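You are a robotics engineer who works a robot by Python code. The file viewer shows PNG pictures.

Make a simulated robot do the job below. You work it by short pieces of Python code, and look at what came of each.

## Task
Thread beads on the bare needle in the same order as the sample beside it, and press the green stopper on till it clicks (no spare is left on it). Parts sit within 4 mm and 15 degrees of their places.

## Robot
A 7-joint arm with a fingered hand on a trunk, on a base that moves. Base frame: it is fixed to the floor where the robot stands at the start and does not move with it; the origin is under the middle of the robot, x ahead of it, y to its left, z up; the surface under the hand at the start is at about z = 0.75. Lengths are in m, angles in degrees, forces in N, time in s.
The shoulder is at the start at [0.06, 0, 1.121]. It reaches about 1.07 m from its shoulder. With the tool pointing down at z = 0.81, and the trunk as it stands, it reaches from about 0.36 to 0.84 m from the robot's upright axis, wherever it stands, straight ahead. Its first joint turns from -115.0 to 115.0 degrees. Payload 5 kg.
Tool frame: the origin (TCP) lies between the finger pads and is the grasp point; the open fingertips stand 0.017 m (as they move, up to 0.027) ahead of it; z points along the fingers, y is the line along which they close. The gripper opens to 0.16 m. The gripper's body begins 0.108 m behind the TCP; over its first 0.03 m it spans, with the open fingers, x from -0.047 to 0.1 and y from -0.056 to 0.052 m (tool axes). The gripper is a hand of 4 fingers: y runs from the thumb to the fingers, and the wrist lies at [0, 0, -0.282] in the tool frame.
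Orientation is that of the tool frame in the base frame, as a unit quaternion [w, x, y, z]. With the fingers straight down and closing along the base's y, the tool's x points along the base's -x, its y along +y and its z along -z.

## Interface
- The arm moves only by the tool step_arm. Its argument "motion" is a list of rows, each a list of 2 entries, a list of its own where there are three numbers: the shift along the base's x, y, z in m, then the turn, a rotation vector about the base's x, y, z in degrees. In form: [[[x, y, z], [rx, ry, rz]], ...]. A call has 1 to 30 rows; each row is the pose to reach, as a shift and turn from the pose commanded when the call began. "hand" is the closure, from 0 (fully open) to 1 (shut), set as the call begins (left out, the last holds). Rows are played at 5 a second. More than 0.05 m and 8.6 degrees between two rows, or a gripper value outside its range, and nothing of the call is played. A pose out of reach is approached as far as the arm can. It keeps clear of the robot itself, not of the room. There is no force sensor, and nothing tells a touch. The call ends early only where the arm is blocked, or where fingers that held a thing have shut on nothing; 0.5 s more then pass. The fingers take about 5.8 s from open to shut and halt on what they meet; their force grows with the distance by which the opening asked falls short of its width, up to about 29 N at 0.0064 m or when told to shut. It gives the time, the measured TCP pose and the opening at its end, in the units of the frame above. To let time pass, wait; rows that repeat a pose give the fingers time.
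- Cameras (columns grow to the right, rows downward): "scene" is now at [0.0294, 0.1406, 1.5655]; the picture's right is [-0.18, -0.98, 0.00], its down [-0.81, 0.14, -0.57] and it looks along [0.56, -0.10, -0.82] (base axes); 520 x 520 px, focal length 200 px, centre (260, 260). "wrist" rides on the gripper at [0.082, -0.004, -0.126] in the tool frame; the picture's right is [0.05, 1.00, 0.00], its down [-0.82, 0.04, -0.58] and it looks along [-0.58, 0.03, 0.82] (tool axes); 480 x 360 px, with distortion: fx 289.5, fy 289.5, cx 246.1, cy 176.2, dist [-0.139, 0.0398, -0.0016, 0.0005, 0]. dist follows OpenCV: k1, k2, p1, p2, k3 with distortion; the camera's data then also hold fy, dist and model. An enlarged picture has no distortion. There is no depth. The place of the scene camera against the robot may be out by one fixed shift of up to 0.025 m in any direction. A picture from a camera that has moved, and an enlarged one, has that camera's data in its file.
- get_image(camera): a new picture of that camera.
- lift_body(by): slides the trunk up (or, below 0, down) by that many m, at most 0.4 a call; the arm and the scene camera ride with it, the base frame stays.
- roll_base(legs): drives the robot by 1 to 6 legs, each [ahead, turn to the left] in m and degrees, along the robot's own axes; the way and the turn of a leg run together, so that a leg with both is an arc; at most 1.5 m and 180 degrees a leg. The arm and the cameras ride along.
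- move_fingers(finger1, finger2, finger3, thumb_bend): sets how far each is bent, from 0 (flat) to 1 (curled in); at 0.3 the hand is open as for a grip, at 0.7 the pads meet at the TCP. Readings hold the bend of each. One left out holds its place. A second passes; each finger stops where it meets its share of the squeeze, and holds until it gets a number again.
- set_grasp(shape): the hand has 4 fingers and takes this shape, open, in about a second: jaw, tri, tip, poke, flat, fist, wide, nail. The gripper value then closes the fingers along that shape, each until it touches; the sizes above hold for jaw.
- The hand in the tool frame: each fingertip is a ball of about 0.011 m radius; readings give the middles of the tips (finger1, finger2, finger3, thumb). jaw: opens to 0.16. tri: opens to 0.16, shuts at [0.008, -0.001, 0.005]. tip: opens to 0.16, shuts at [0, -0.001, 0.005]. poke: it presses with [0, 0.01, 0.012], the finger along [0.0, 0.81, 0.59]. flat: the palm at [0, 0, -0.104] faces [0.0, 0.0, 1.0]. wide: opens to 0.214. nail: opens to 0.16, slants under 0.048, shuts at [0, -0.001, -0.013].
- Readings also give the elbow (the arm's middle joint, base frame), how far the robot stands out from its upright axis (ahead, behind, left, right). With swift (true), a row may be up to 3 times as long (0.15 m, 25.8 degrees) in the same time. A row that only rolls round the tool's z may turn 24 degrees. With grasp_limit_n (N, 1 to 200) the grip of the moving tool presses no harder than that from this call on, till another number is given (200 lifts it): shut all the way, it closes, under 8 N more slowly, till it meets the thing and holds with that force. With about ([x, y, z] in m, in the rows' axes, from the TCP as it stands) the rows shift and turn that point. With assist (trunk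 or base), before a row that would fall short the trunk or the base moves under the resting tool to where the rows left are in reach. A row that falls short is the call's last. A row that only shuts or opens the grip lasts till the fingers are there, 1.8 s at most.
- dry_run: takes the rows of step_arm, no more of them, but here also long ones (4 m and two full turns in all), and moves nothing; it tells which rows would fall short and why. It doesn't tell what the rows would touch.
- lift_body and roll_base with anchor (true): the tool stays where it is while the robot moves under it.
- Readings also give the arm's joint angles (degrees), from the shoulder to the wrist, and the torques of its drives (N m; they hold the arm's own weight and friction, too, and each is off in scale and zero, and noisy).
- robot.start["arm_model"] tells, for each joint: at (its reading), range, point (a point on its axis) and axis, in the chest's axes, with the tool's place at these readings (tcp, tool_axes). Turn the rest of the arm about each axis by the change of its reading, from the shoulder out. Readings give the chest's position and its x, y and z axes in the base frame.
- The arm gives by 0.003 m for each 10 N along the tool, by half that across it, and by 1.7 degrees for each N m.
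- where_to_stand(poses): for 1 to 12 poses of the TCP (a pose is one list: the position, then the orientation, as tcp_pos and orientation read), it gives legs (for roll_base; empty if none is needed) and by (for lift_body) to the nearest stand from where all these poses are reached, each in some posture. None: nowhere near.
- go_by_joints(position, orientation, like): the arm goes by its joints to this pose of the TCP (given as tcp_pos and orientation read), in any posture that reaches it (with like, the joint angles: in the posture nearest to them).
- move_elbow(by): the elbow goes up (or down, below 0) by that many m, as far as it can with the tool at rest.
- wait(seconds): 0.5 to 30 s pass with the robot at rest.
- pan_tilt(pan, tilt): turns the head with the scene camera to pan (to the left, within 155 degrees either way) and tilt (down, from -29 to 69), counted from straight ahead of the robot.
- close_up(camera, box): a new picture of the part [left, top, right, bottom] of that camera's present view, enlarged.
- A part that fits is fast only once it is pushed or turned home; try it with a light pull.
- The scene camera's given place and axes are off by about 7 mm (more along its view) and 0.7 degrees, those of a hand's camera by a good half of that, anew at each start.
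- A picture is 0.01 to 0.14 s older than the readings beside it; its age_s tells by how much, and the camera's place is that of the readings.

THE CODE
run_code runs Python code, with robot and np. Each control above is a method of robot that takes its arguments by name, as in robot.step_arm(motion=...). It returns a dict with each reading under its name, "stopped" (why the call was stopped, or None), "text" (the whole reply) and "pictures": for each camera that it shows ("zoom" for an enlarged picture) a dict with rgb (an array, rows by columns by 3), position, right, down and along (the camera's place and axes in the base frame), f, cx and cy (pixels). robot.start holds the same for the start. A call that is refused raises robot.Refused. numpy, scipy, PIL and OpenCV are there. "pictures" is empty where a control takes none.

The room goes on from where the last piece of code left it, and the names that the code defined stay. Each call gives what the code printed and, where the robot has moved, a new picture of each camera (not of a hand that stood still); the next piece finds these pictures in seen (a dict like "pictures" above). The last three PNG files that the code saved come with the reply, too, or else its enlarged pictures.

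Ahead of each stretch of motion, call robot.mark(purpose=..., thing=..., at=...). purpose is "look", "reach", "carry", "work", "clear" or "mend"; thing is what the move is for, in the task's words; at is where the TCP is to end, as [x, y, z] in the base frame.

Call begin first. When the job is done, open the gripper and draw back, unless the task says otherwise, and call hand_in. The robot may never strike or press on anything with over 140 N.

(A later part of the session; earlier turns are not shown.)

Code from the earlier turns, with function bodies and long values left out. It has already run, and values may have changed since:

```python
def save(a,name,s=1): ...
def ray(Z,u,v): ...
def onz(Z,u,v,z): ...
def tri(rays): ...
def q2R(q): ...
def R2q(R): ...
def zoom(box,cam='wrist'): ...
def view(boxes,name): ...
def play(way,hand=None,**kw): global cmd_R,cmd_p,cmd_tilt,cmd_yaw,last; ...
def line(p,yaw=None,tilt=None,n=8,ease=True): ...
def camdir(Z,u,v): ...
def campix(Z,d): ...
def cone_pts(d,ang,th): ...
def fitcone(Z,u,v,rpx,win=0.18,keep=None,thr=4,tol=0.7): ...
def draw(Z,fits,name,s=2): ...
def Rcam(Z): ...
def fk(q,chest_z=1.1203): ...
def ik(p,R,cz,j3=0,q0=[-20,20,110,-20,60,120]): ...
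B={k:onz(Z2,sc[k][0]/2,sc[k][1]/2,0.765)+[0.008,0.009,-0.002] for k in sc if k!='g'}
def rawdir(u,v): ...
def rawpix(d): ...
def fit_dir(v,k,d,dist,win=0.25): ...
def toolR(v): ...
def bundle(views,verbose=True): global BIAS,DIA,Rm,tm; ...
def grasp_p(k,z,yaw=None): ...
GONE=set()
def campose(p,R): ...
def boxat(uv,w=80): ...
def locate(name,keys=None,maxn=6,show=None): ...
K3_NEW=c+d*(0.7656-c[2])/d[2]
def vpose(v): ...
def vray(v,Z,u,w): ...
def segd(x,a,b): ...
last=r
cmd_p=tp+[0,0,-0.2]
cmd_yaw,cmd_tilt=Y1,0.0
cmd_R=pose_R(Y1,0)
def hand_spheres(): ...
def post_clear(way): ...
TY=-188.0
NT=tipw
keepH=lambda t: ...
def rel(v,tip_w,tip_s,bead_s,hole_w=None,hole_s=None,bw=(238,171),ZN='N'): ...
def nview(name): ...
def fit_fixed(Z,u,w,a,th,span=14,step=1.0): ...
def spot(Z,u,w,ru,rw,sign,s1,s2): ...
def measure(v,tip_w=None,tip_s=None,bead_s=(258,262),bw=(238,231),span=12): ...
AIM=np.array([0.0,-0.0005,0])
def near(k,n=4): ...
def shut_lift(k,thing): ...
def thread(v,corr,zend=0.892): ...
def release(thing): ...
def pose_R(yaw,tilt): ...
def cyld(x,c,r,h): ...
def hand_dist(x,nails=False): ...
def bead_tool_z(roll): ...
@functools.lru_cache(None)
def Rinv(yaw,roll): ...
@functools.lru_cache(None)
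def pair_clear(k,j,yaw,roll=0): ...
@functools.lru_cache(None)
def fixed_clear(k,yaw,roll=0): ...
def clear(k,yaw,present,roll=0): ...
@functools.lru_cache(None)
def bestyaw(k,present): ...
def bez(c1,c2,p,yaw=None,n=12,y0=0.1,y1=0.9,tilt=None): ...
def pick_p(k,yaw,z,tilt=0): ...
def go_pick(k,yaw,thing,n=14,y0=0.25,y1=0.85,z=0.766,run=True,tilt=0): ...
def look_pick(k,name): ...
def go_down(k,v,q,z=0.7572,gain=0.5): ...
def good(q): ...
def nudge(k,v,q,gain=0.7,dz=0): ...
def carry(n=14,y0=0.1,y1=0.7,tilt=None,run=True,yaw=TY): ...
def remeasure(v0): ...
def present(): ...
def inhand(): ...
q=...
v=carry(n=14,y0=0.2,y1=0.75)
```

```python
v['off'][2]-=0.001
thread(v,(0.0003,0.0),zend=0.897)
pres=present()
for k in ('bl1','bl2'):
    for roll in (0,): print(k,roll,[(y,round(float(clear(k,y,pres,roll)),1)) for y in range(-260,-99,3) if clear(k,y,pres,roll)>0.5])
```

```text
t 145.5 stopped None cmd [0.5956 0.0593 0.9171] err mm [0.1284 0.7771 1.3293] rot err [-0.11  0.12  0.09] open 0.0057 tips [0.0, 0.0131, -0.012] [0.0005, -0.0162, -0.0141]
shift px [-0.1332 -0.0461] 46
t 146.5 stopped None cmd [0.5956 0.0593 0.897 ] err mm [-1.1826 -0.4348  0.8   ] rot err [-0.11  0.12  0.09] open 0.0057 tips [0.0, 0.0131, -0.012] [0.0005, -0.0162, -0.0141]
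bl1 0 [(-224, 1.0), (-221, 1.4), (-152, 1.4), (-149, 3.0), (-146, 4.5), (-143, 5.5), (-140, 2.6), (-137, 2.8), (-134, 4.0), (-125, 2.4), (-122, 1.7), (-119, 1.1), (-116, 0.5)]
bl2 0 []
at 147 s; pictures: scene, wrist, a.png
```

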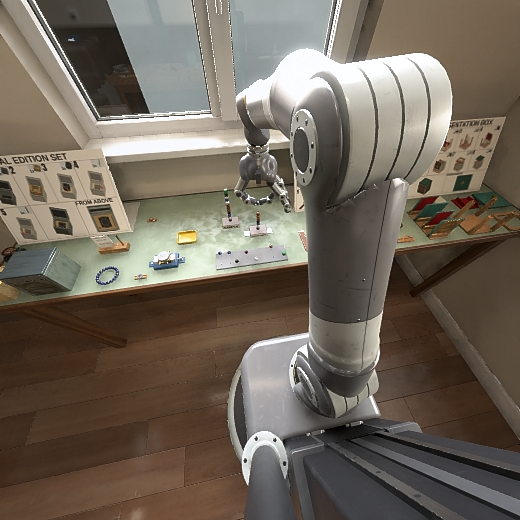

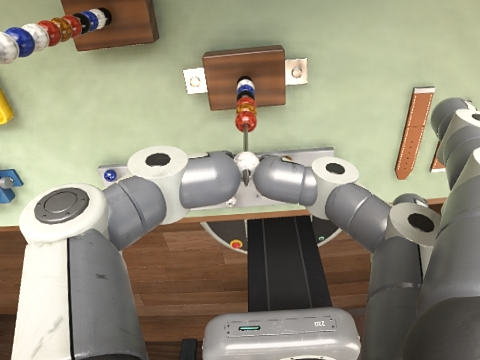

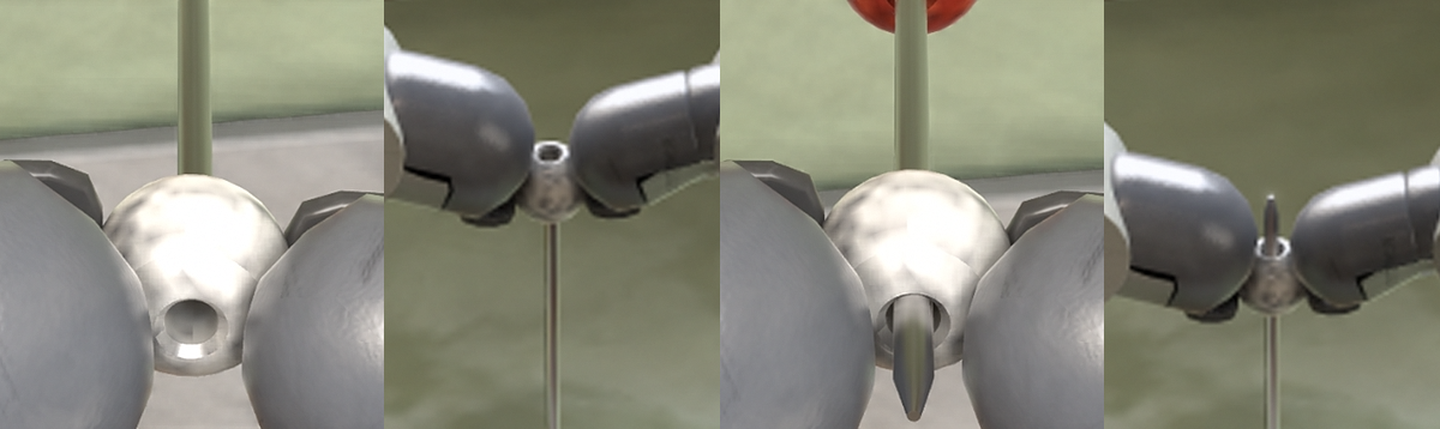

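```python
tp=pick_p('bl1',-144,0.766)
way=bez(cmd_p+pose_R(cmd_yaw,0).apply([-0.15,0,0]),tp+[-0.005,0.005,0.14],tp,-144,n=15,y0=0.45,y1=0.85,tilt=0)
cl=[post_clear([w]) for w in way]; print(cl)
assert min(c[0] for c in cl[3:])>=10 and min(c[1] for c in cl)>10
release('white bead')
robot.mark(purpose='reach',thing='blue bead',at=pick_p('bl1',-144,0.7575).tolist())
r=play(way)
v,q=look_pick('bl1','bl1 hover')
```

```text
[[2, 57], [9, 65], [22, 77], [39, 91], [54, 107], [57, 105], [57, 99], [49, 92], [32, 82], [23, 78], [28, 76], [41, 56], [35, 42], [35, 41], [35, 41]]
t 148.0 stopped None cmd [0.5956 0.0593 0.897 ] err mm [-1.6826 -0.1348  1.    ] rot err [-0.11  0.01  0.09] open 0.0184 tips [-0.0004, 0.0192, -0.0116] [0.0001, -0.0219, -0.0147]
t 151.5 stopped None cmd [0.5058 0.2193 0.766 ] err mm [-0.9167 -0.462  -0.6   ] rot err [ 0.04 -0.11  0.11] open 0.0187 tips [-0.0004, 0.0192, -0.0116] [0.0001, -0.0219, -0.0147]
locate {'bl1': 82, 'w2': 84} cost 0.7 tcp [0.5031 0.2196 0.7655] vs read [-1.7673  0.7729  0.1448] vs cmd [-2.684   0.3109 -0.4552]
bead in tool mm [1.981  1.3338 0.395 ] [0.99, -22.23, -1.5, -10.06, 0.19, -0.27, -0.26] [-24.3, 20.0, 2.2, 110.1, -16.6, 58.3, 65.3]
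at 152 s; pictures: scene, wrist, a.png
```

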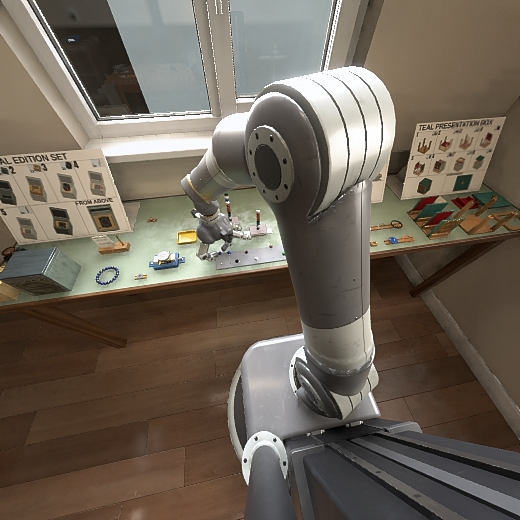

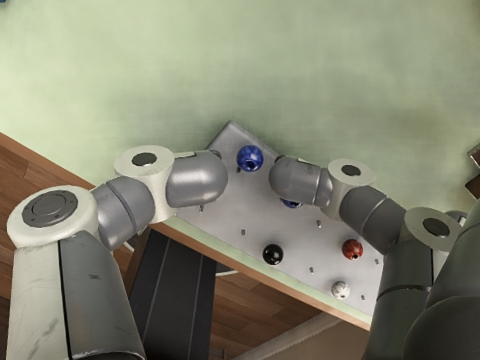

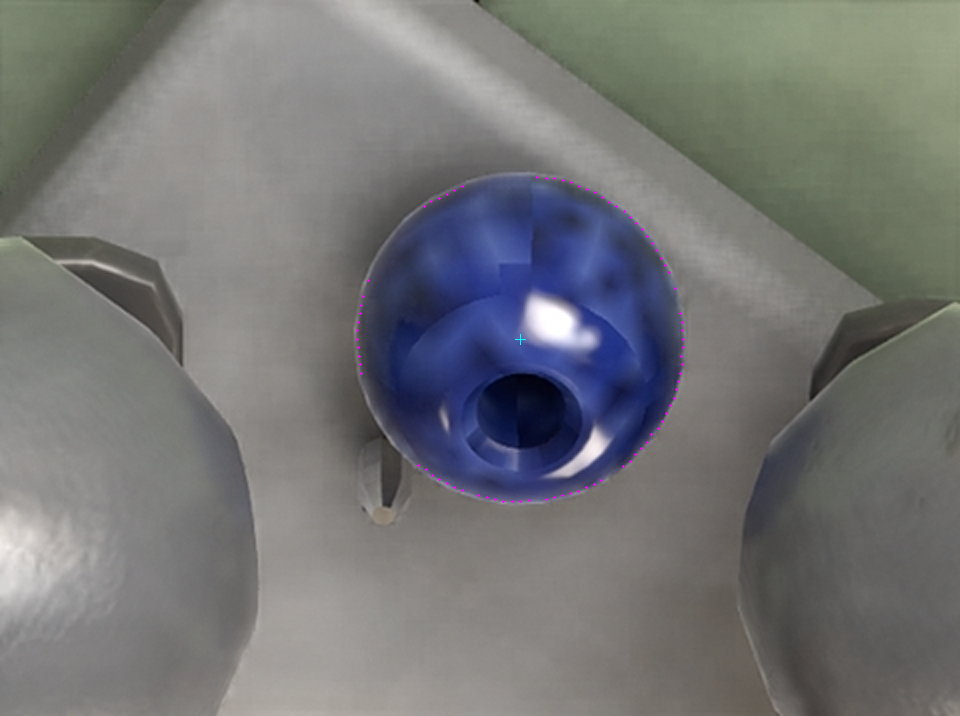

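```python
B['k3']=K3_NEW.copy(); GONE.discard('k3')
REF=None
def look_pick(k,name):
    v=locate(name,keys=REF or near(k),show='a.png'); d=B[k]-v['pv']; zz=v['Rv'].inv().apply(d)[2]; d[2]=0.007; q=v['Rv'].inv().apply(d); q[2]=zz
    print('bead in tool mm',q*1000,last['joint torques'],last['joint angles']); return v,q
REF=['bl1','k3','r2','w2']
v,q=look_pick('bl1','bl1 hover'); vk3a=v
v,q=go_down('bl1',v,q,gain=0.7)
```

```text
locate {'bl1': 82, 'k3': 117, 'r2': 88, 'w2': 92} cost 6.3 tcp [0.5031 0.2195 0.7653] vs read [-1.8475  0.6525 -0.0964] vs cmd [-2.7642  0.1905 -0.6964]
bead in tool mm [2.115  1.2958 0.1553] [0.99, -22.23, -1.5, -10.06, 0.19, -0.27, -0.26] [-24.3, 20.0, 2.2, 110.1, -16.6, 58.3, 65.3]
t 152.3 stopped None cmd [0.5078 0.2191 0.7572] err mm [-1.5539  0.0776 -1.5   ] rot err [ 0.04 -0.11  0.11] open 0.0188 tips [-0.0004, 0.0192, -0.0116] [0.0001, -0.0219, -0.0147]
locate {'bl1': 78, 'k3': 113, 'r2': 93, 'w2': 97} cost 6.5 tcp [0.5053 0.2199 0.7566] vs read [-0.9187  0.7407  0.8654] vs cmd [-2.4726  0.8183 -0.6346]
bead in tool mm [ 0.0234  0.3736 -8.5827] [0.27, -22.65, -1.0, -9.33, 0.19, -0.21, -0.17] [-24.3, 21.1, 2.2, 110.1, -16.2, 57.1, 65.7]
at 152 s; pictures: scene, wrist, a.png
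```

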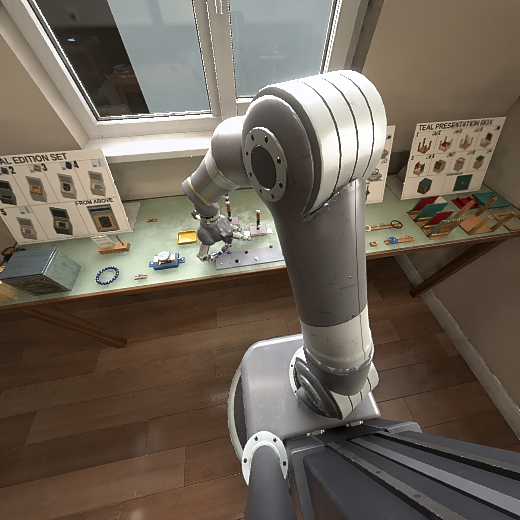

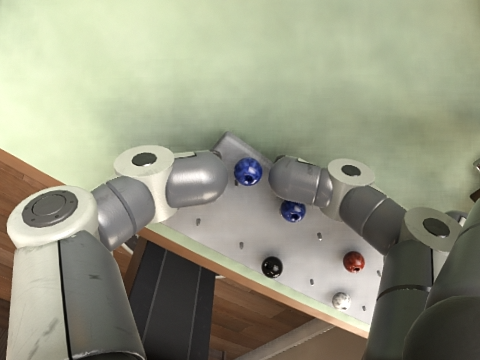

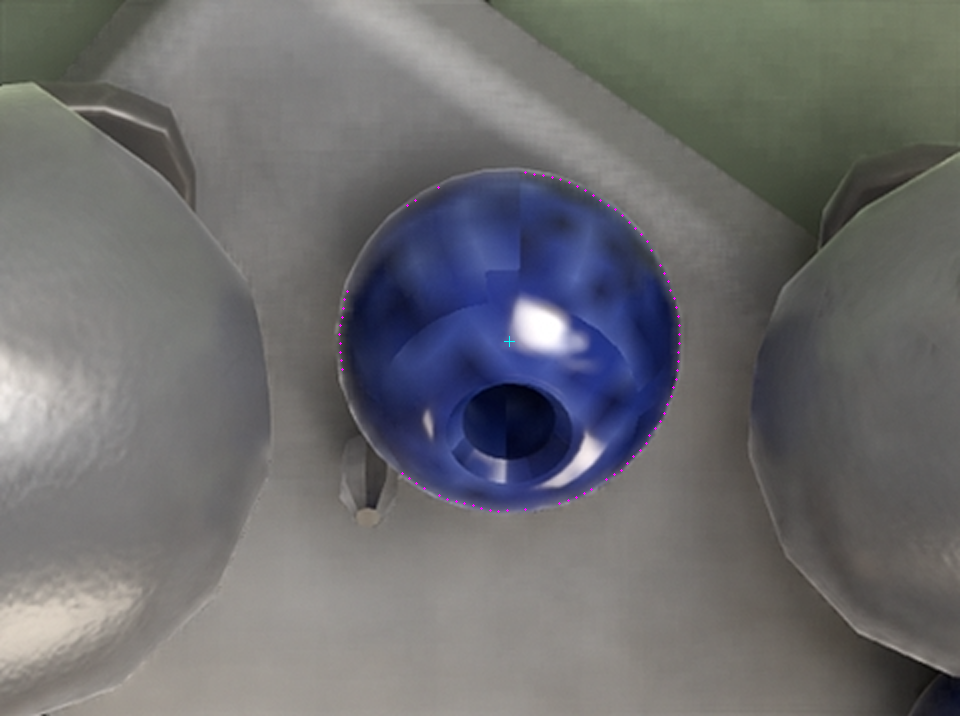

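```python
vk3b=v
play(line(cmd_p+cmd_R.apply([0,0.0004,0])+[0,0,0.001],n=1)); v,q=look_pick('bl1','bl1 up')
if good(q) and q[2]<-0.0062: shut_lift('bl1','blue bead')
```

```text
t 152.7 stopped None cmd [0.508  0.2188 0.7582] err mm [-2.089   0.6012  0.2   ] rot err [ 0.04 -0.11  0.11] open 0.0188 tips [-0.0004, 0.0192, -0.0116] [0.0001, -0.0219, -0.0147]
locate {'bl1': 75, 'k3': 115, 'r2': 90, 'w2': 88} cost 6.1 tcp [0.505  0.2192 0.7576] vs read [-0.8569 -0.2136 -0.7681] vs cmd [-2.9459  0.3876 -0.5681]
bead in tool mm [ 0.6725 -0.0991 -7.5165] [0.45, -22.73, -1.04, -10.06, 0.05, -0.1, -0.25] [-24.3, 20.9, 2.2, 110.2, -16.2, 57.1, 65.6]
t 154.0 stopped None cmd [0.508  0.2188 0.7582] err mm [-2.289  -0.0988  0.3   ] rot err [ 0.04 -0.11  0.11] open 0.0074 tips [0.0, 0.0132, -0.0133] [0.0002, -0.0166, -0.0135]
t 154.9 stopped None cmd [0.508  0.2188 0.7682] err mm [-1.889   0.2012 -0.9   ] rot err [ 0.04 -0.11  0.11] open 0.0059 tips [0.0002, 0.0134, -0.0116] [0.0002, -0.0166, -0.0135]
[237.835  243.6288]
[237.7584 231.2822]
[[0.0295, 0.0996, 0.0025], [0.0002, 0.0134, -0.0116], [-0.0303, 0.1007, 0.0017], [0.0002, -0.0166, -0.0135]]
at 155 s; pictures: scene, wrist, a.png
```

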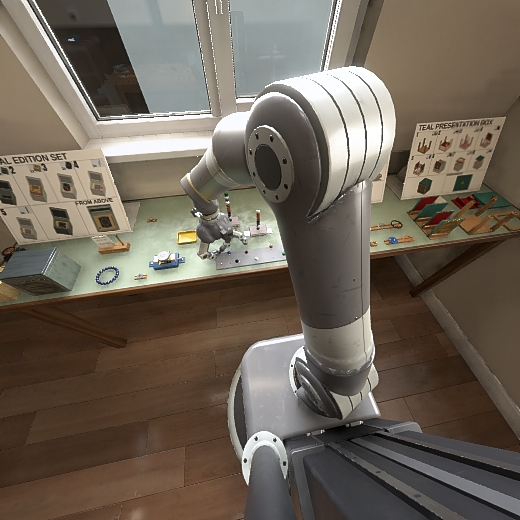

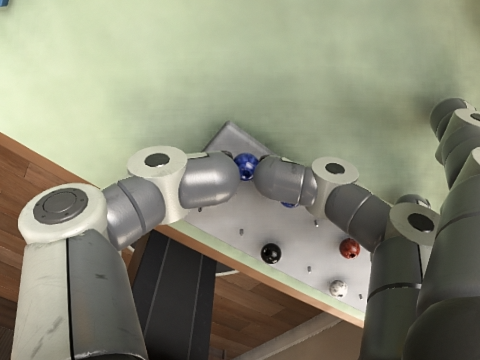

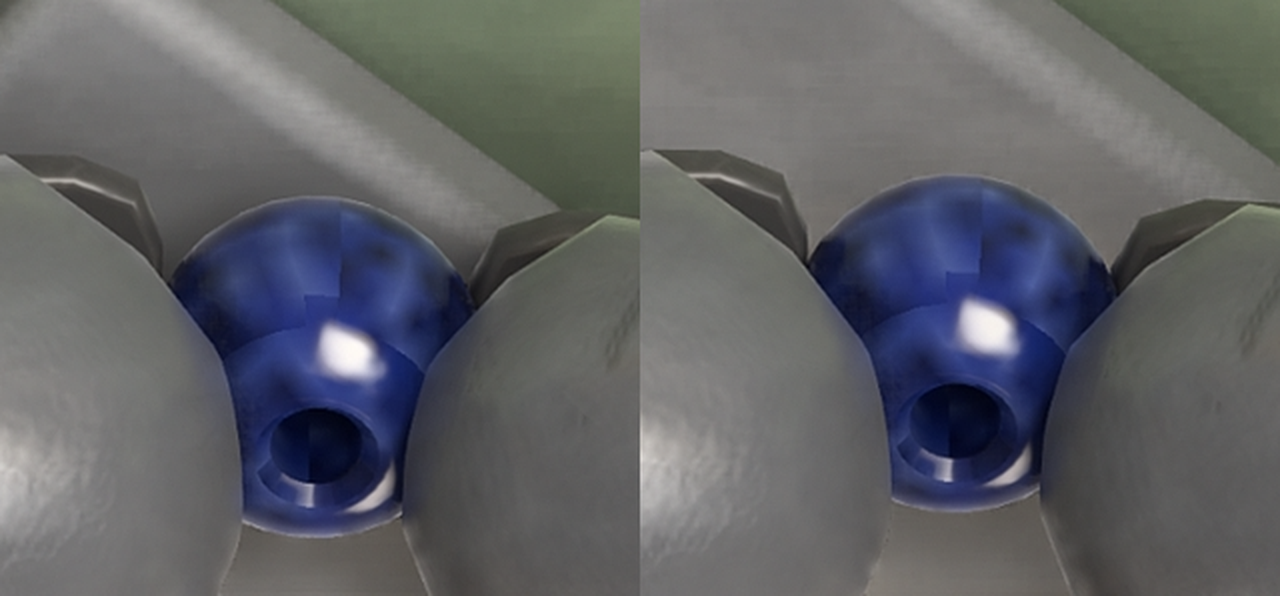

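```python
def carry(n=14,y0=0.1,y1=0.7,tilt=None,run=True,yaw=TY,c1=(0,0,0.19),c2=(-0.012,0,0.06),minc=8):
    tilt=cmd_tilt if tilt is None else tilt
    ih,o=inhand(); hov=NT+[-0.00015,-0.0003,0.0168]-pose_R(yaw,tilt).apply(ih); print('in hand',ih*1000)
    way=bez(cmd_p+c1,hov+c2,hov,yaw,n=n,y0=y0,y1=y1,tilt=tilt)
    cl=[post_clear([w]) for w in way]; print('clear',[c[0] for c in cl],min(c[1] for c in cl))
    if not run: return way
    assert min(c[0] for c in cl)>=minc and min(c[0] for c in cl[:-3])>=14
    play(way); v=nview('over'); measure(v,bw=tuple(o['uv'])); return v
v=carry(n=15,y0=0.08,y1=0.5,c1=(0,0,0.24),c2=(-0.02,0.005,0.06))
```

```text
in hand [ 0.3249 -0.8674 -5.    ]
clear [33, 39, 32, 25, 23, 25, 33, 32, 35, 46, 55, 41, 29, 20, 14] 39
t 158.3 stopped None cmd [0.5953 0.0591 0.932 ] err mm [-0.0419  1.3757 -0.5   ] rot err [-0.34  0.02 -0.26] open 0.0057 tips [0.0002, 0.0134, -0.0116] [0.0002, -0.0166, -0.0135]
n 51 48 r px 84.0 bead-tip mm [-1.269   0.5464 16.8528] miss 0.11 in hand [ 0.3921 -0.8704 -4.9196] uv [237.4889 231.3964] [256.8 264.4] tips [241.3285 115.8554] [259.3975 326.0427]
at 158 s; pictures: scene, wrist, m.png
```

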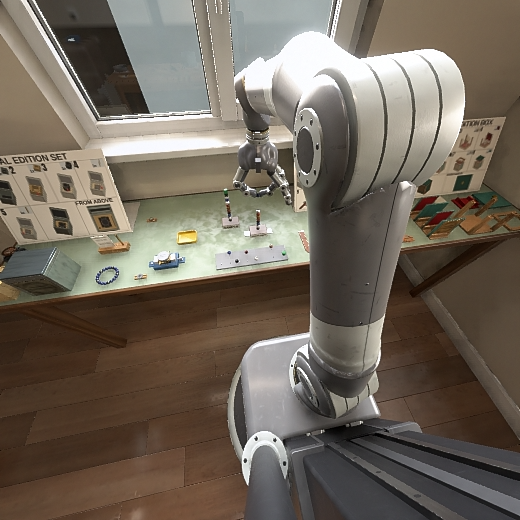

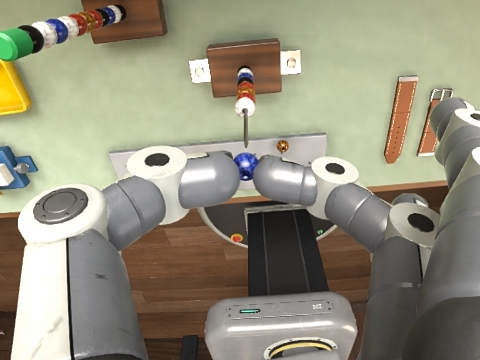

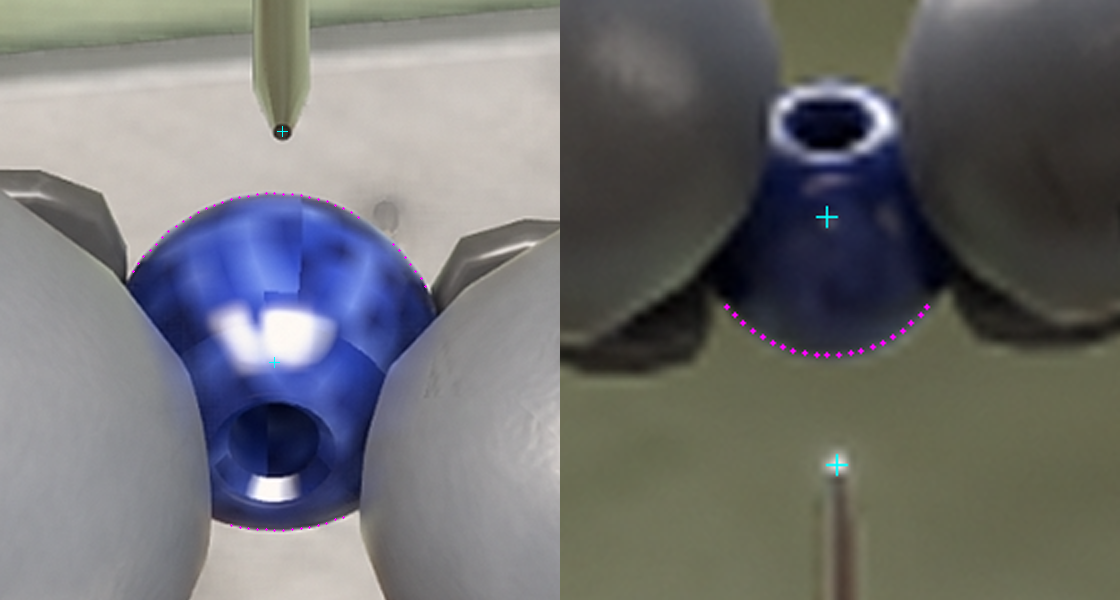

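```python
thread(v,(0.0009,-0.0003),zend=0.899)
pres=present()
print([(y,round(float(clear('w2',y,pres,0)),1)) for y in range(-260,-99,3) if clear('w2',y,pres,0)>0.5])
i=list(vk3b['obs']).index('k3'); print(i); save(np.clip(vk3b['Z'][i]['rgb']*1.8,0,255),'b.png',2)
```

```text
t 159.6 stopped None cmd [0.5962 0.0588 0.9176] err mm [-0.3419  0.4757 -0.2472] rot err [-0.34  0.02 -0.26] open 0.0057 tips [0.0002, 0.0124, -0.0126] [0.0002, -0.0166, -0.0135]
shift px [ 0.0281 -0.5514] 52
t 160.7 stopped None cmd [0.5964 0.0588 0.899 ] err mm [-0.0507  1.4938  0.8   ] rot err [-0.34  0.02 -0.26] open 0.0057 tips [-0.0004, 0.0132, -0.0123] [0.0007, -0.0161, -0.0143]
[(-260, 3.2), (-257, 1.3), (-176, 0.6), (-173, 0.9), (-146, 3.3), (-143, 8.3), (-140, 3.8)]
1
at 161 s; pictures: scene, wrist, a.png, b.png
```

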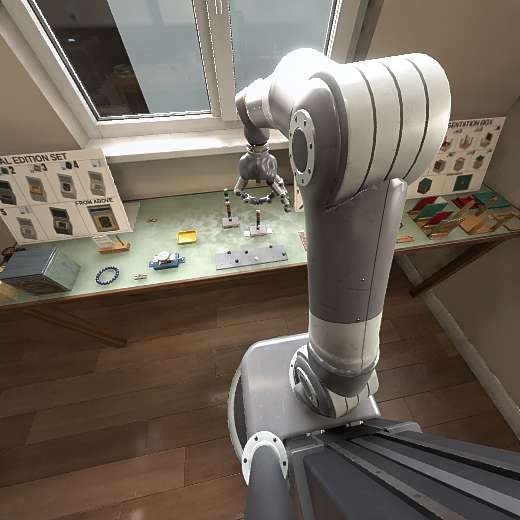

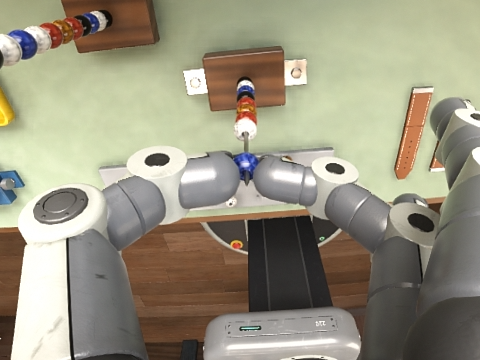

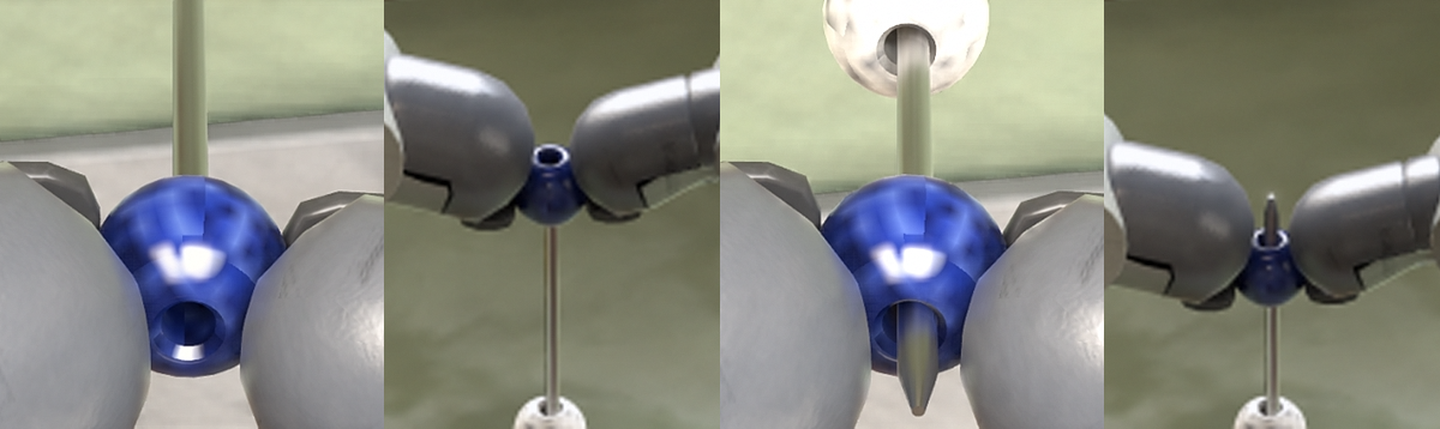

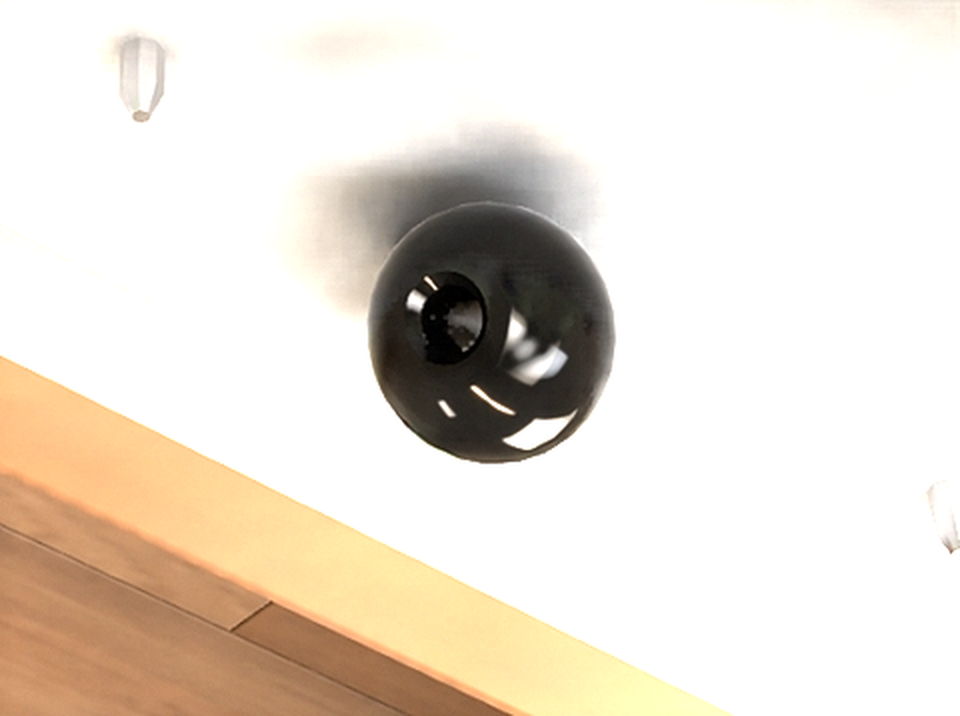

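```python
release('blue bead')
REF=None
r=go_pick('w2',-143,'white bead',n=14,y0=0.35,y1=0.85)
v,q=look_pick('w2','w2 hover')
if np.abs(q[:2]-AIM[:2]).max()<0.0025: v,q=go_down('w2',v,q)
```

```text
t 162.1 stopped None cmd [0.5964 0.0588 0.899 ] err mm [-0.0507  1.3938  1.    ] rot err [-0.34  0.02 -0.26] open 0.0193 tips [-0.0005, 0.0201, -0.0115] [0.0, -0.0225, -0.0137]
clear [1, 6, 17, 33, 51, 58, 58, 53, 50, 53, 49, 39, 39, 40] 56
t 165.2 stopped None cmd [0.4585 0.0895 0.766 ] err mm [-1.8869  1.0304  1.    ] rot err [ 0.18  0.18 -0.02] open 0.0192 tips [-0.0005, 0.0201, -0.0115] [0.0, -0.0225, -0.0137]
locate {'w2': 120, 'r2': 96, 'k3': 98} cost 2.9 tcp [0.457  0.0902 0.7667] vs read [ 0.3667 -0.2997 -0.2589] vs cmd [-1.5202  0.7307  0.7411]
bead in tool mm [0.7599 0.9933 1.5902] [0.2, -17.6, -1.44, -9.59, 0.18, -0.26, -0.17] [-17.7, 9.2, -5.4, 125.4, -12.7, 53.2, 50.4]
t 165.9 stopped None cmd [0.4592 0.0891 0.7572] err mm [-0.9401  0.6973  0.5   ] rot err [ 0.22  0.07 -0.02] open 0.0192 tips [-0.0005, 0.0201, -0.0115] [0.0, -0.0225, -0.0137]
locate {'w2': 113, 'r2': 96, 'k3': 87} cost 2.5 tcp [0.4575 0.0897 0.7571] vs read [-0.8161 -0.1394 -0.5778] vs cmd [-1.7561  0.5579 -0.0778]
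bead in tool mm [ 0.6762  0.2408 -8.0279] [0.46, -16.96, -1.46, -9.11, 0.2, -0.24, -0.16] [-17.6, 10.2, -5.4, 125.9, -11.9, 51.3, 50.7]
at 166 s; pictures: scene, wrist, a.png
```

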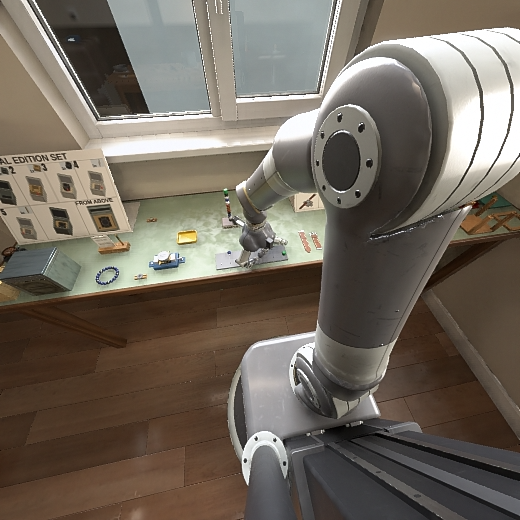

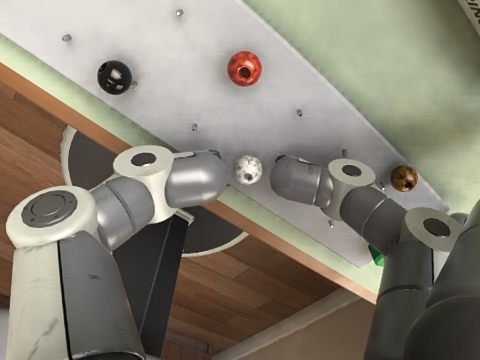

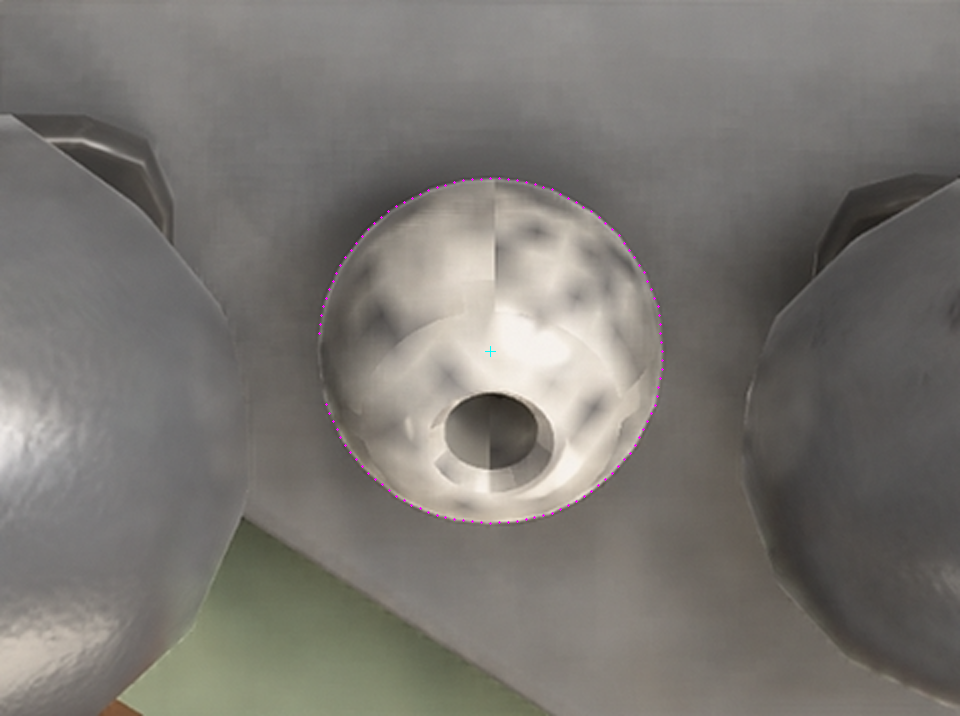

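```python
vk3c=v
shut_lift('w2','white bead')
i=list(vk3c['obs']).index('k3'); save(np.clip(vk3c['Z'][i]['rgb']*1.8,0,255),'b.png',2)
```

```text
t 167.2 stopped None cmd [0.4592 0.0891 0.7572] err mm [-0.1401 -1.1027  1.    ] rot err [-0.07 -0.15 -0.02] open 0.0075 tips [0.0, 0.0131, -0.0117] [0.0, -0.0171, -0.0138]
t 168.1 stopped None cmd [0.4592 0.0891 0.7672] err mm [-1.5401 -0.3027 -0.5   ] rot err [-0.04  0.11 -0.02] open 0.0058 tips [0.0002, 0.0127, -0.0121] [0.0, -0.0171, -0.0138]
[236.4016 240.456 ]
[237.0913 230.0242]
[[0.0301, 0.1004, 0.0014], [0.0002, 0.0127, -0.0121], [-0.0293, 0.1092, -0.0016], [0.0, -0.0171, -0.0138]]
at 168 s; pictures: scene, wrist, a.png, b.png
```

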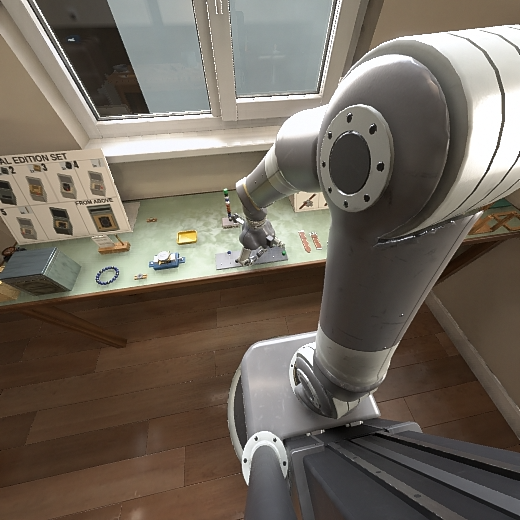

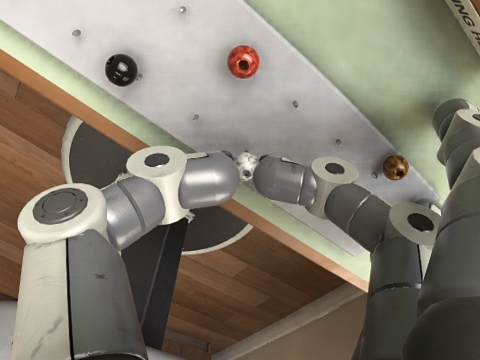

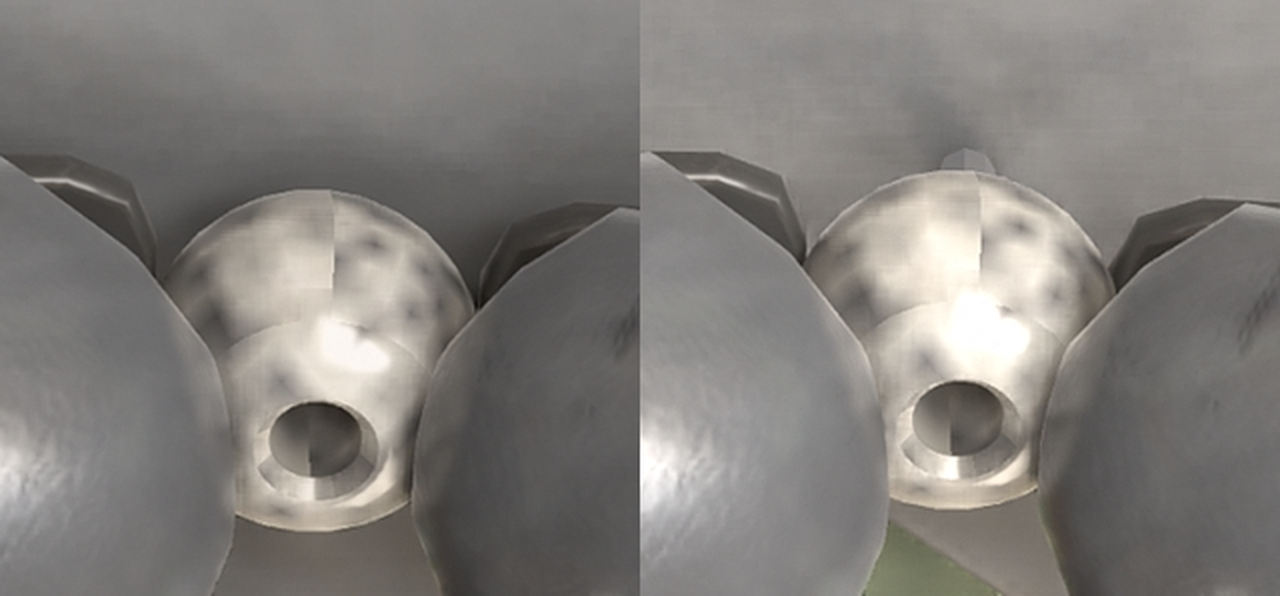

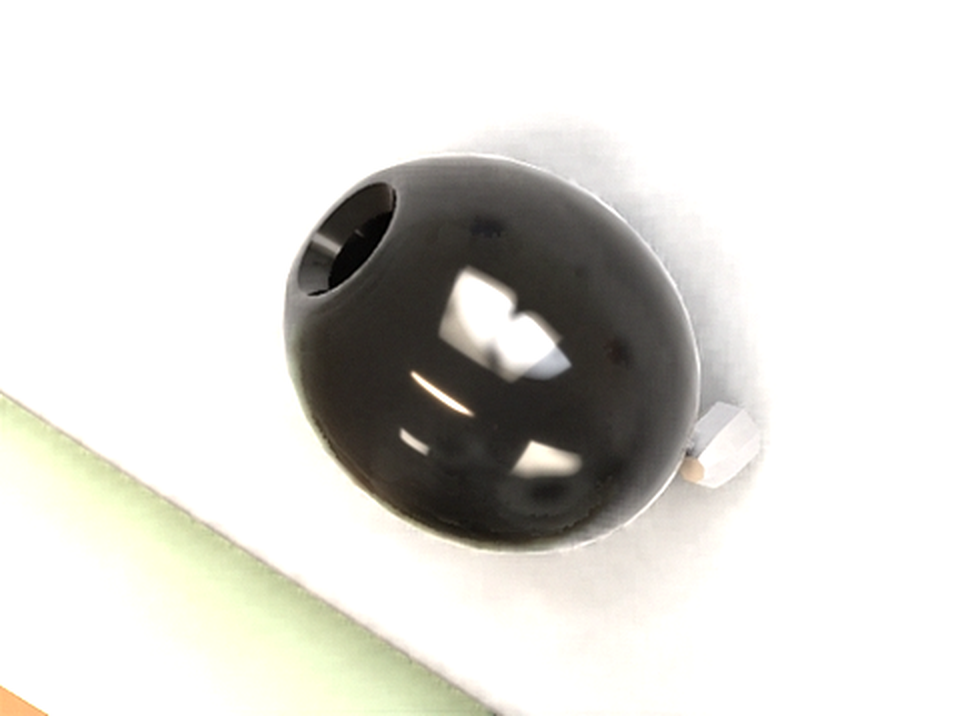

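```python
v=carry(n=14,y0=0.05,y1=0.6)
```

```text
in hand [ 0.5796 -0.9128 -5.    ]
clear [42, 52, 51, 51, 59, 70, 75, 76, 65, 54, 43, 31, 20, 14] 62
t 171.3 stopped None cmd [0.5951 0.0591 0.932 ] err mm [1.1166 1.0852 0.7   ] rot err [ 0.11 -0.01  0.09] open 0.0057 tips [0.0002, 0.0127, -0.0121] [0.0, -0.0171, -0.0138]
n 42 22 r px 84.4 bead-tip mm [ 0.7623  1.0946 17.3154] miss 0.08 in hand [ 0.5454 -0.9201 -4.7052] uv [236.9831 228.3997] [252.8 256.8] tips [249.7582 130.0099] [259.4777 326.0557]
at 171 s; pictures: scene, wrist, m.png
```

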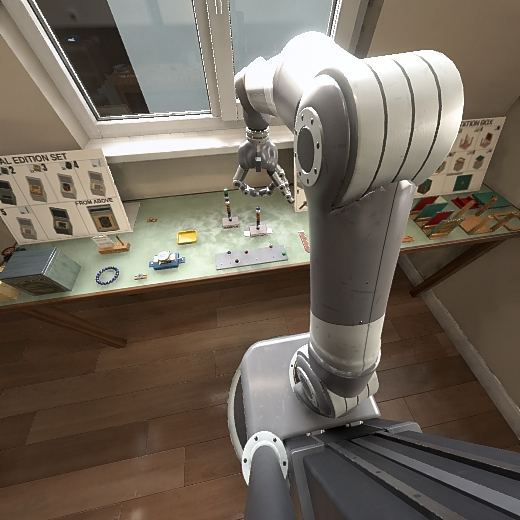

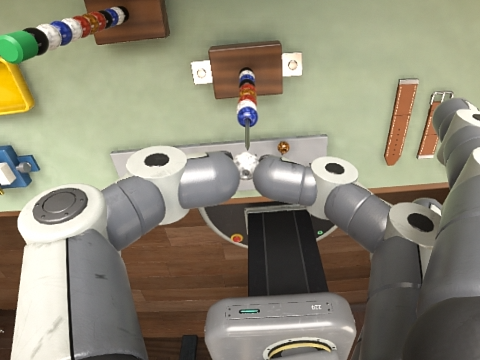

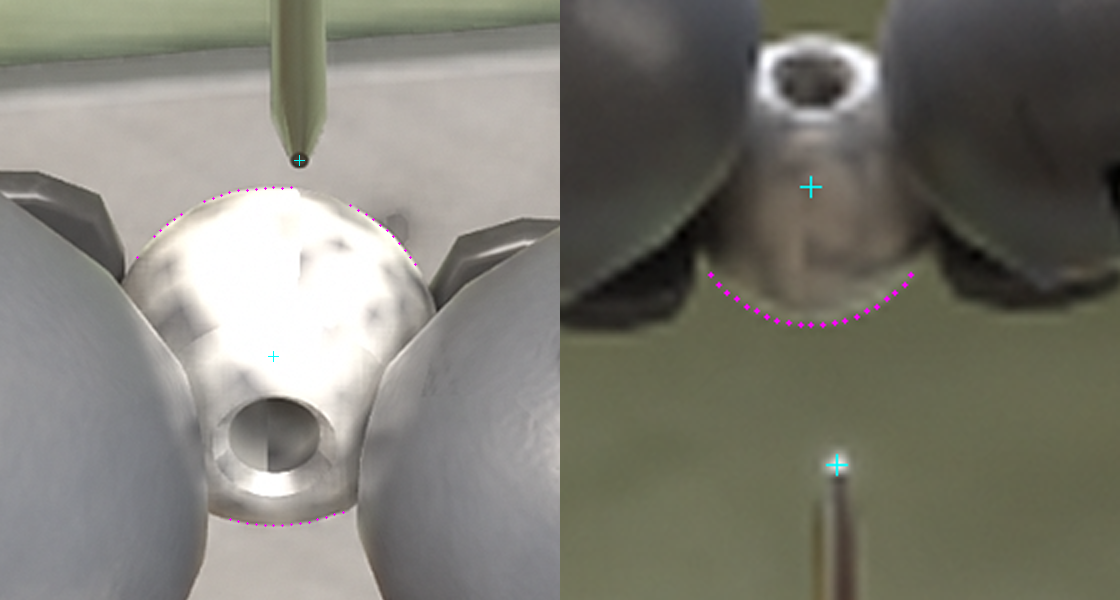

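```python
thread(v,(-0.0005,-0.0008),zend=0.902)
def axis_from(Z,o,hole,Rc,D=None):
    D=D or DIA/2/np.sin(o['a']-BIAS[0]/Z['f']); X=o['d']*D; dh=camdir(Z,*hole); b=X@dh
    s=b-np.sqrt(max(0,0.00635**2-(X@X-b*b))); return Rc.apply((dh*s-X)/0.00635)
for vv,h in ((vk3b,(445/2,317/2)),(vk3c,(348/2,239/2))):
    i=list(vv['obs']).index('k3'); a=axis_from(vv['Z'][i],vv['obs']['k3'],h,vpose(vv)[1]); print(a,np.degrees(np.arccos(a[2])),np.degrees(np.arctan2(a[1],a[0])))
    if vv is vk3b: AX=a
```

```text
t 172.4 stopped None cmd [0.5946 0.0583 0.9172] err mm [ 0.9166 -0.4148 -1.1846] rot err [ 0.11 -0.12  0.2 ] open 0.0057 tips [0.0002, 0.0127, -0.0121] [0.0, -0.0171, -0.0138]
shift px [-0.7275 -0.557 ] 43
t 173.2 stopped None cmd [0.5947 0.0584 0.902 ] err mm [ 0.0962  0.3287 -1.1   ] rot err [ 0.11 -0.01  0.09] open 0.0056 tips [0.0002, 0.0127, -0.0121] [0.0, -0.0171, -0.0138]
[0.3072 0.8556 0.4166] 65.37826842813207 70.25253194360097
[0.3225 0.8266 0.4613] 62.531282199283616 68.68884997219888
at 173 s; pictures: scene, wrist, a.png
```

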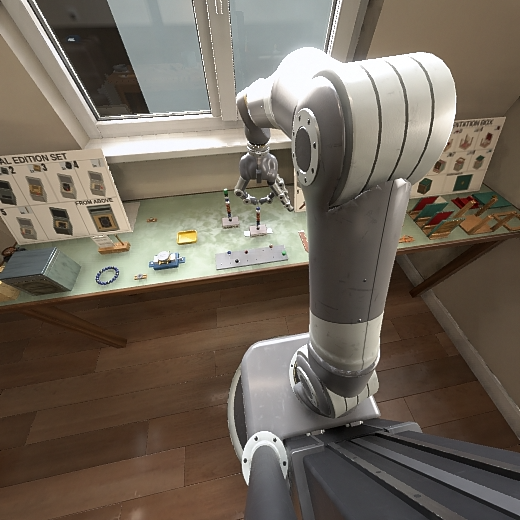

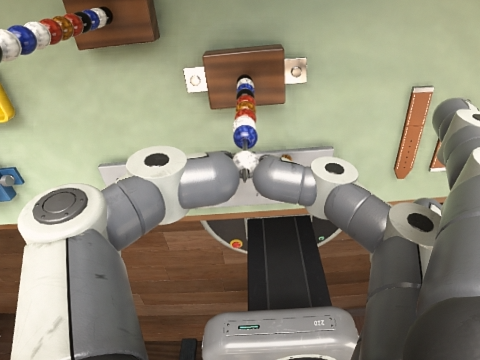

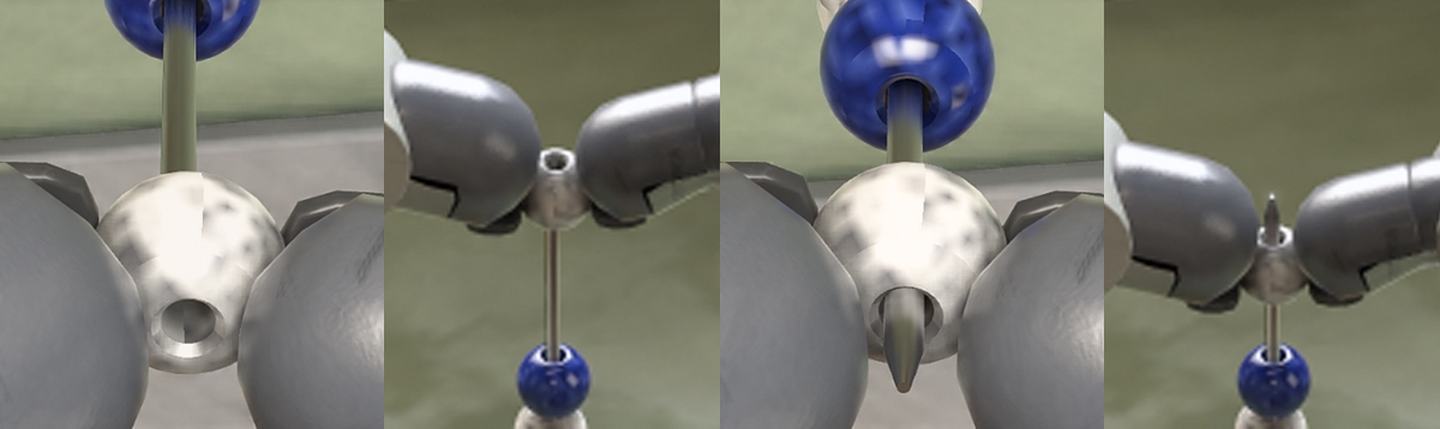

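```python
release('white bead')
S0=robot.start['pictures']['scene']
print('poster foot',onz(S0,290,241,0.75)+[0.01,0.011,0],onz(S0,364,231,0.75)+[0.01,0.011,0],'prop',onz(S0,281,216,0.75)+[0.01,0.011,0])
for z in (0.95,1.0,1.05): print('poster top',onz(S0,288,180,z)+[0.01,0.011,0])
for z in (0.85,0.9,0.95): print('sill edge',onz(S0,255,194,z)+[0.01,0.011,0])
pres=present()
for roll in (0,5,6):
  for y in (-116,-110,-106,-102,-98):
    R=pose_R(y,1j*roll); p=pick_p('k3',y,0.7575+0.018*np.sin(np.radians(roll)),1j*roll); m=9
    for t in ([0.124,-0.014],[0.118,-0.009],[0.112,-0.005],[0.1,0.002]):
        for s in (0.03,-0.03):
            Q=p+R.apply([s,*t]); m=min(m,np.linalg.norm(np.maximum(np.abs(Q-[0.596,0.0602,0.76])-[0.025,0.035,0.0104],0))-0.011)
    print(roll,y,'block',round(m*1000,1),'beads',round(float(min(pair_clear('k3',j,y,roll) for j in pres if j!='k3')),1),'axis in tool',R.inv().apply(AX),post_clear([(p,y,1j*roll)]))
for y in (-106,-120,-135):
  for t,p in ((0,[0.458,0.161,0.76]),(20,[0.47,0.15,0.9]),(45,[0.53,0.1,0.98]),(64.5,[0.596,0.06,0.935])):
    print(y,t,ik(np.array(p),pose_R(y,t),0.92,0,q0=[-10+t/3,10,120,-14+t,55,20]))
```

```text
t 174.7 stopped None cmd [0.5947 0.0584 0.902 ] err mm [-0.3038  0.2287 -0.7   ] rot err [ 0.11 -0.12  0.09] open 0.0194 tips [-0.0001, 0.0195, -0.0117] [0.0003, -0.0219, -0.0144]
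poster foot [ 0.6899 -0.126   0.75  ] [ 0.6881 -0.5468  0.75  ] prop [ 0.8842 -0.1237  0.75  ]
poster top [ 0.9319 -0.1547  0.95  ]
poster top [ 0.8594 -0.1298  1.    ]
poster top [ 0.7869 -0.1049  1.05  ]
sill edge [0.9802 0.0129 0.85  ]
sill edge [0.9145 0.0226 0.9   ]
sill edge [0.8487 0.0323 0.95  ]
0 -116 block 2.9 beads 1.2 axis in tool [ 0.9037 -0.099  -0.4166] [20, 60]
0 -110 block -5.0 beads 5.4 axis in tool [ 0.9091 -0.004  -0.4166] [19, 53]
0 -106 block -8.0 beads 8.4 axis in tool [ 0.9071  0.0594 -0.4166] [22, 50]
0 -102 block -0.5 beads 11.2 axis in tool [ 0.9008  0.1226 -0.4166] [27, 50]
0 -98 block 7.7 beads 10.7 axis in tool [ 0.89    0.1851 -0.4166] [33, 50]
5 -116 block 9.0 beads 5.5 axis in tool [ 0.9037 -0.0623 -0.4237] [21, 60]
5 -110 block 3.5 beads 8.3 axis in tool [ 0.9091  0.0323 -0.4154] [20, 54]
5 -106 block 0.8 beads 10.4 axis in tool [ 0.9071  0.0955 -0.4099] [23, 51]
5 -102 block 3.7 beads 12.7 axis in tool [ 0.9008  0.1584 -0.4044] [28, 51]
5 -98 block 10.1 beads 12.1 axis in tool [ 0.89    0.2207 -0.3989] [34, 52]
6 -116 block 10.9 beads 6.5 axis in tool [ 0.9037 -0.0549 -0.4247] [21, 60]
6 -110 block 5.0 beads 9.0 axis in tool [ 0.9091  0.0396 -0.4148] [21, 54]
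6 -106 block 2.6 beads 11.0 axis in tool [ 0.9071  0.1026 -0.4081] [23, 52]
6 -102 block 5.2 beads 13.2 axis in tool [ 0.9008  0.1654 -0.4015] [28, 51]
6 -98 block 10.9 beads 12.5 axis in tool [ 0.89    0.2276 -0.395 ] [34, 52]
-106 0 (array([-22.,  12.,   0., 122., -14.,  53.,  24.]), np.float64(0.0))
-106 20 (array([ -9.,  -3.,   0., 120.,   4.,  66.,  -5.]), np.float64(0.0))
-106 45 (array([ 12.,   2.,   0., 113.,  24.,  84., -40.]), np.float64(0.0))
-106 64.5 (array([ 22.,  20.,   0., 109.,  38.,  94., -66.]), np.float64(0.0))
-120 0 (array([-22.,  12.,   0., 122., -14.,  53.,  38.]), np.float64(0.0))
-120 20 (array([-10.,  -6.,   0., 123.,   3.,  60.,  14.]), np.float64(0.0))
-120 45 (array([ 11.,  -5.,   0., 120.,  32.,  70., -25.]), np.float64(0.0))
-120 64.5 (array([ 21.,  12.,   0., 120.,  53.,  79., -60.]), np.float64(0.0))
-135 0 (array([-22.,  12.,   0., 122., -14.,  53.,  53.]), np.float64(0.0))
-135 20 (array([-13.,  -8.,   0., 125.,  -0.,  54.,  36.]), np.float64(0.0))
-135 45 (array([  7., -12.,   0., 127.,  36.,  54.,  -6.]), np.float64(0.0))
-135 64.5 (array([ 19.,   4.,   0., 130.,  71.,  63., -55.]), np.float64(0.0))
at 175 s; pictures: scene, wrist
```

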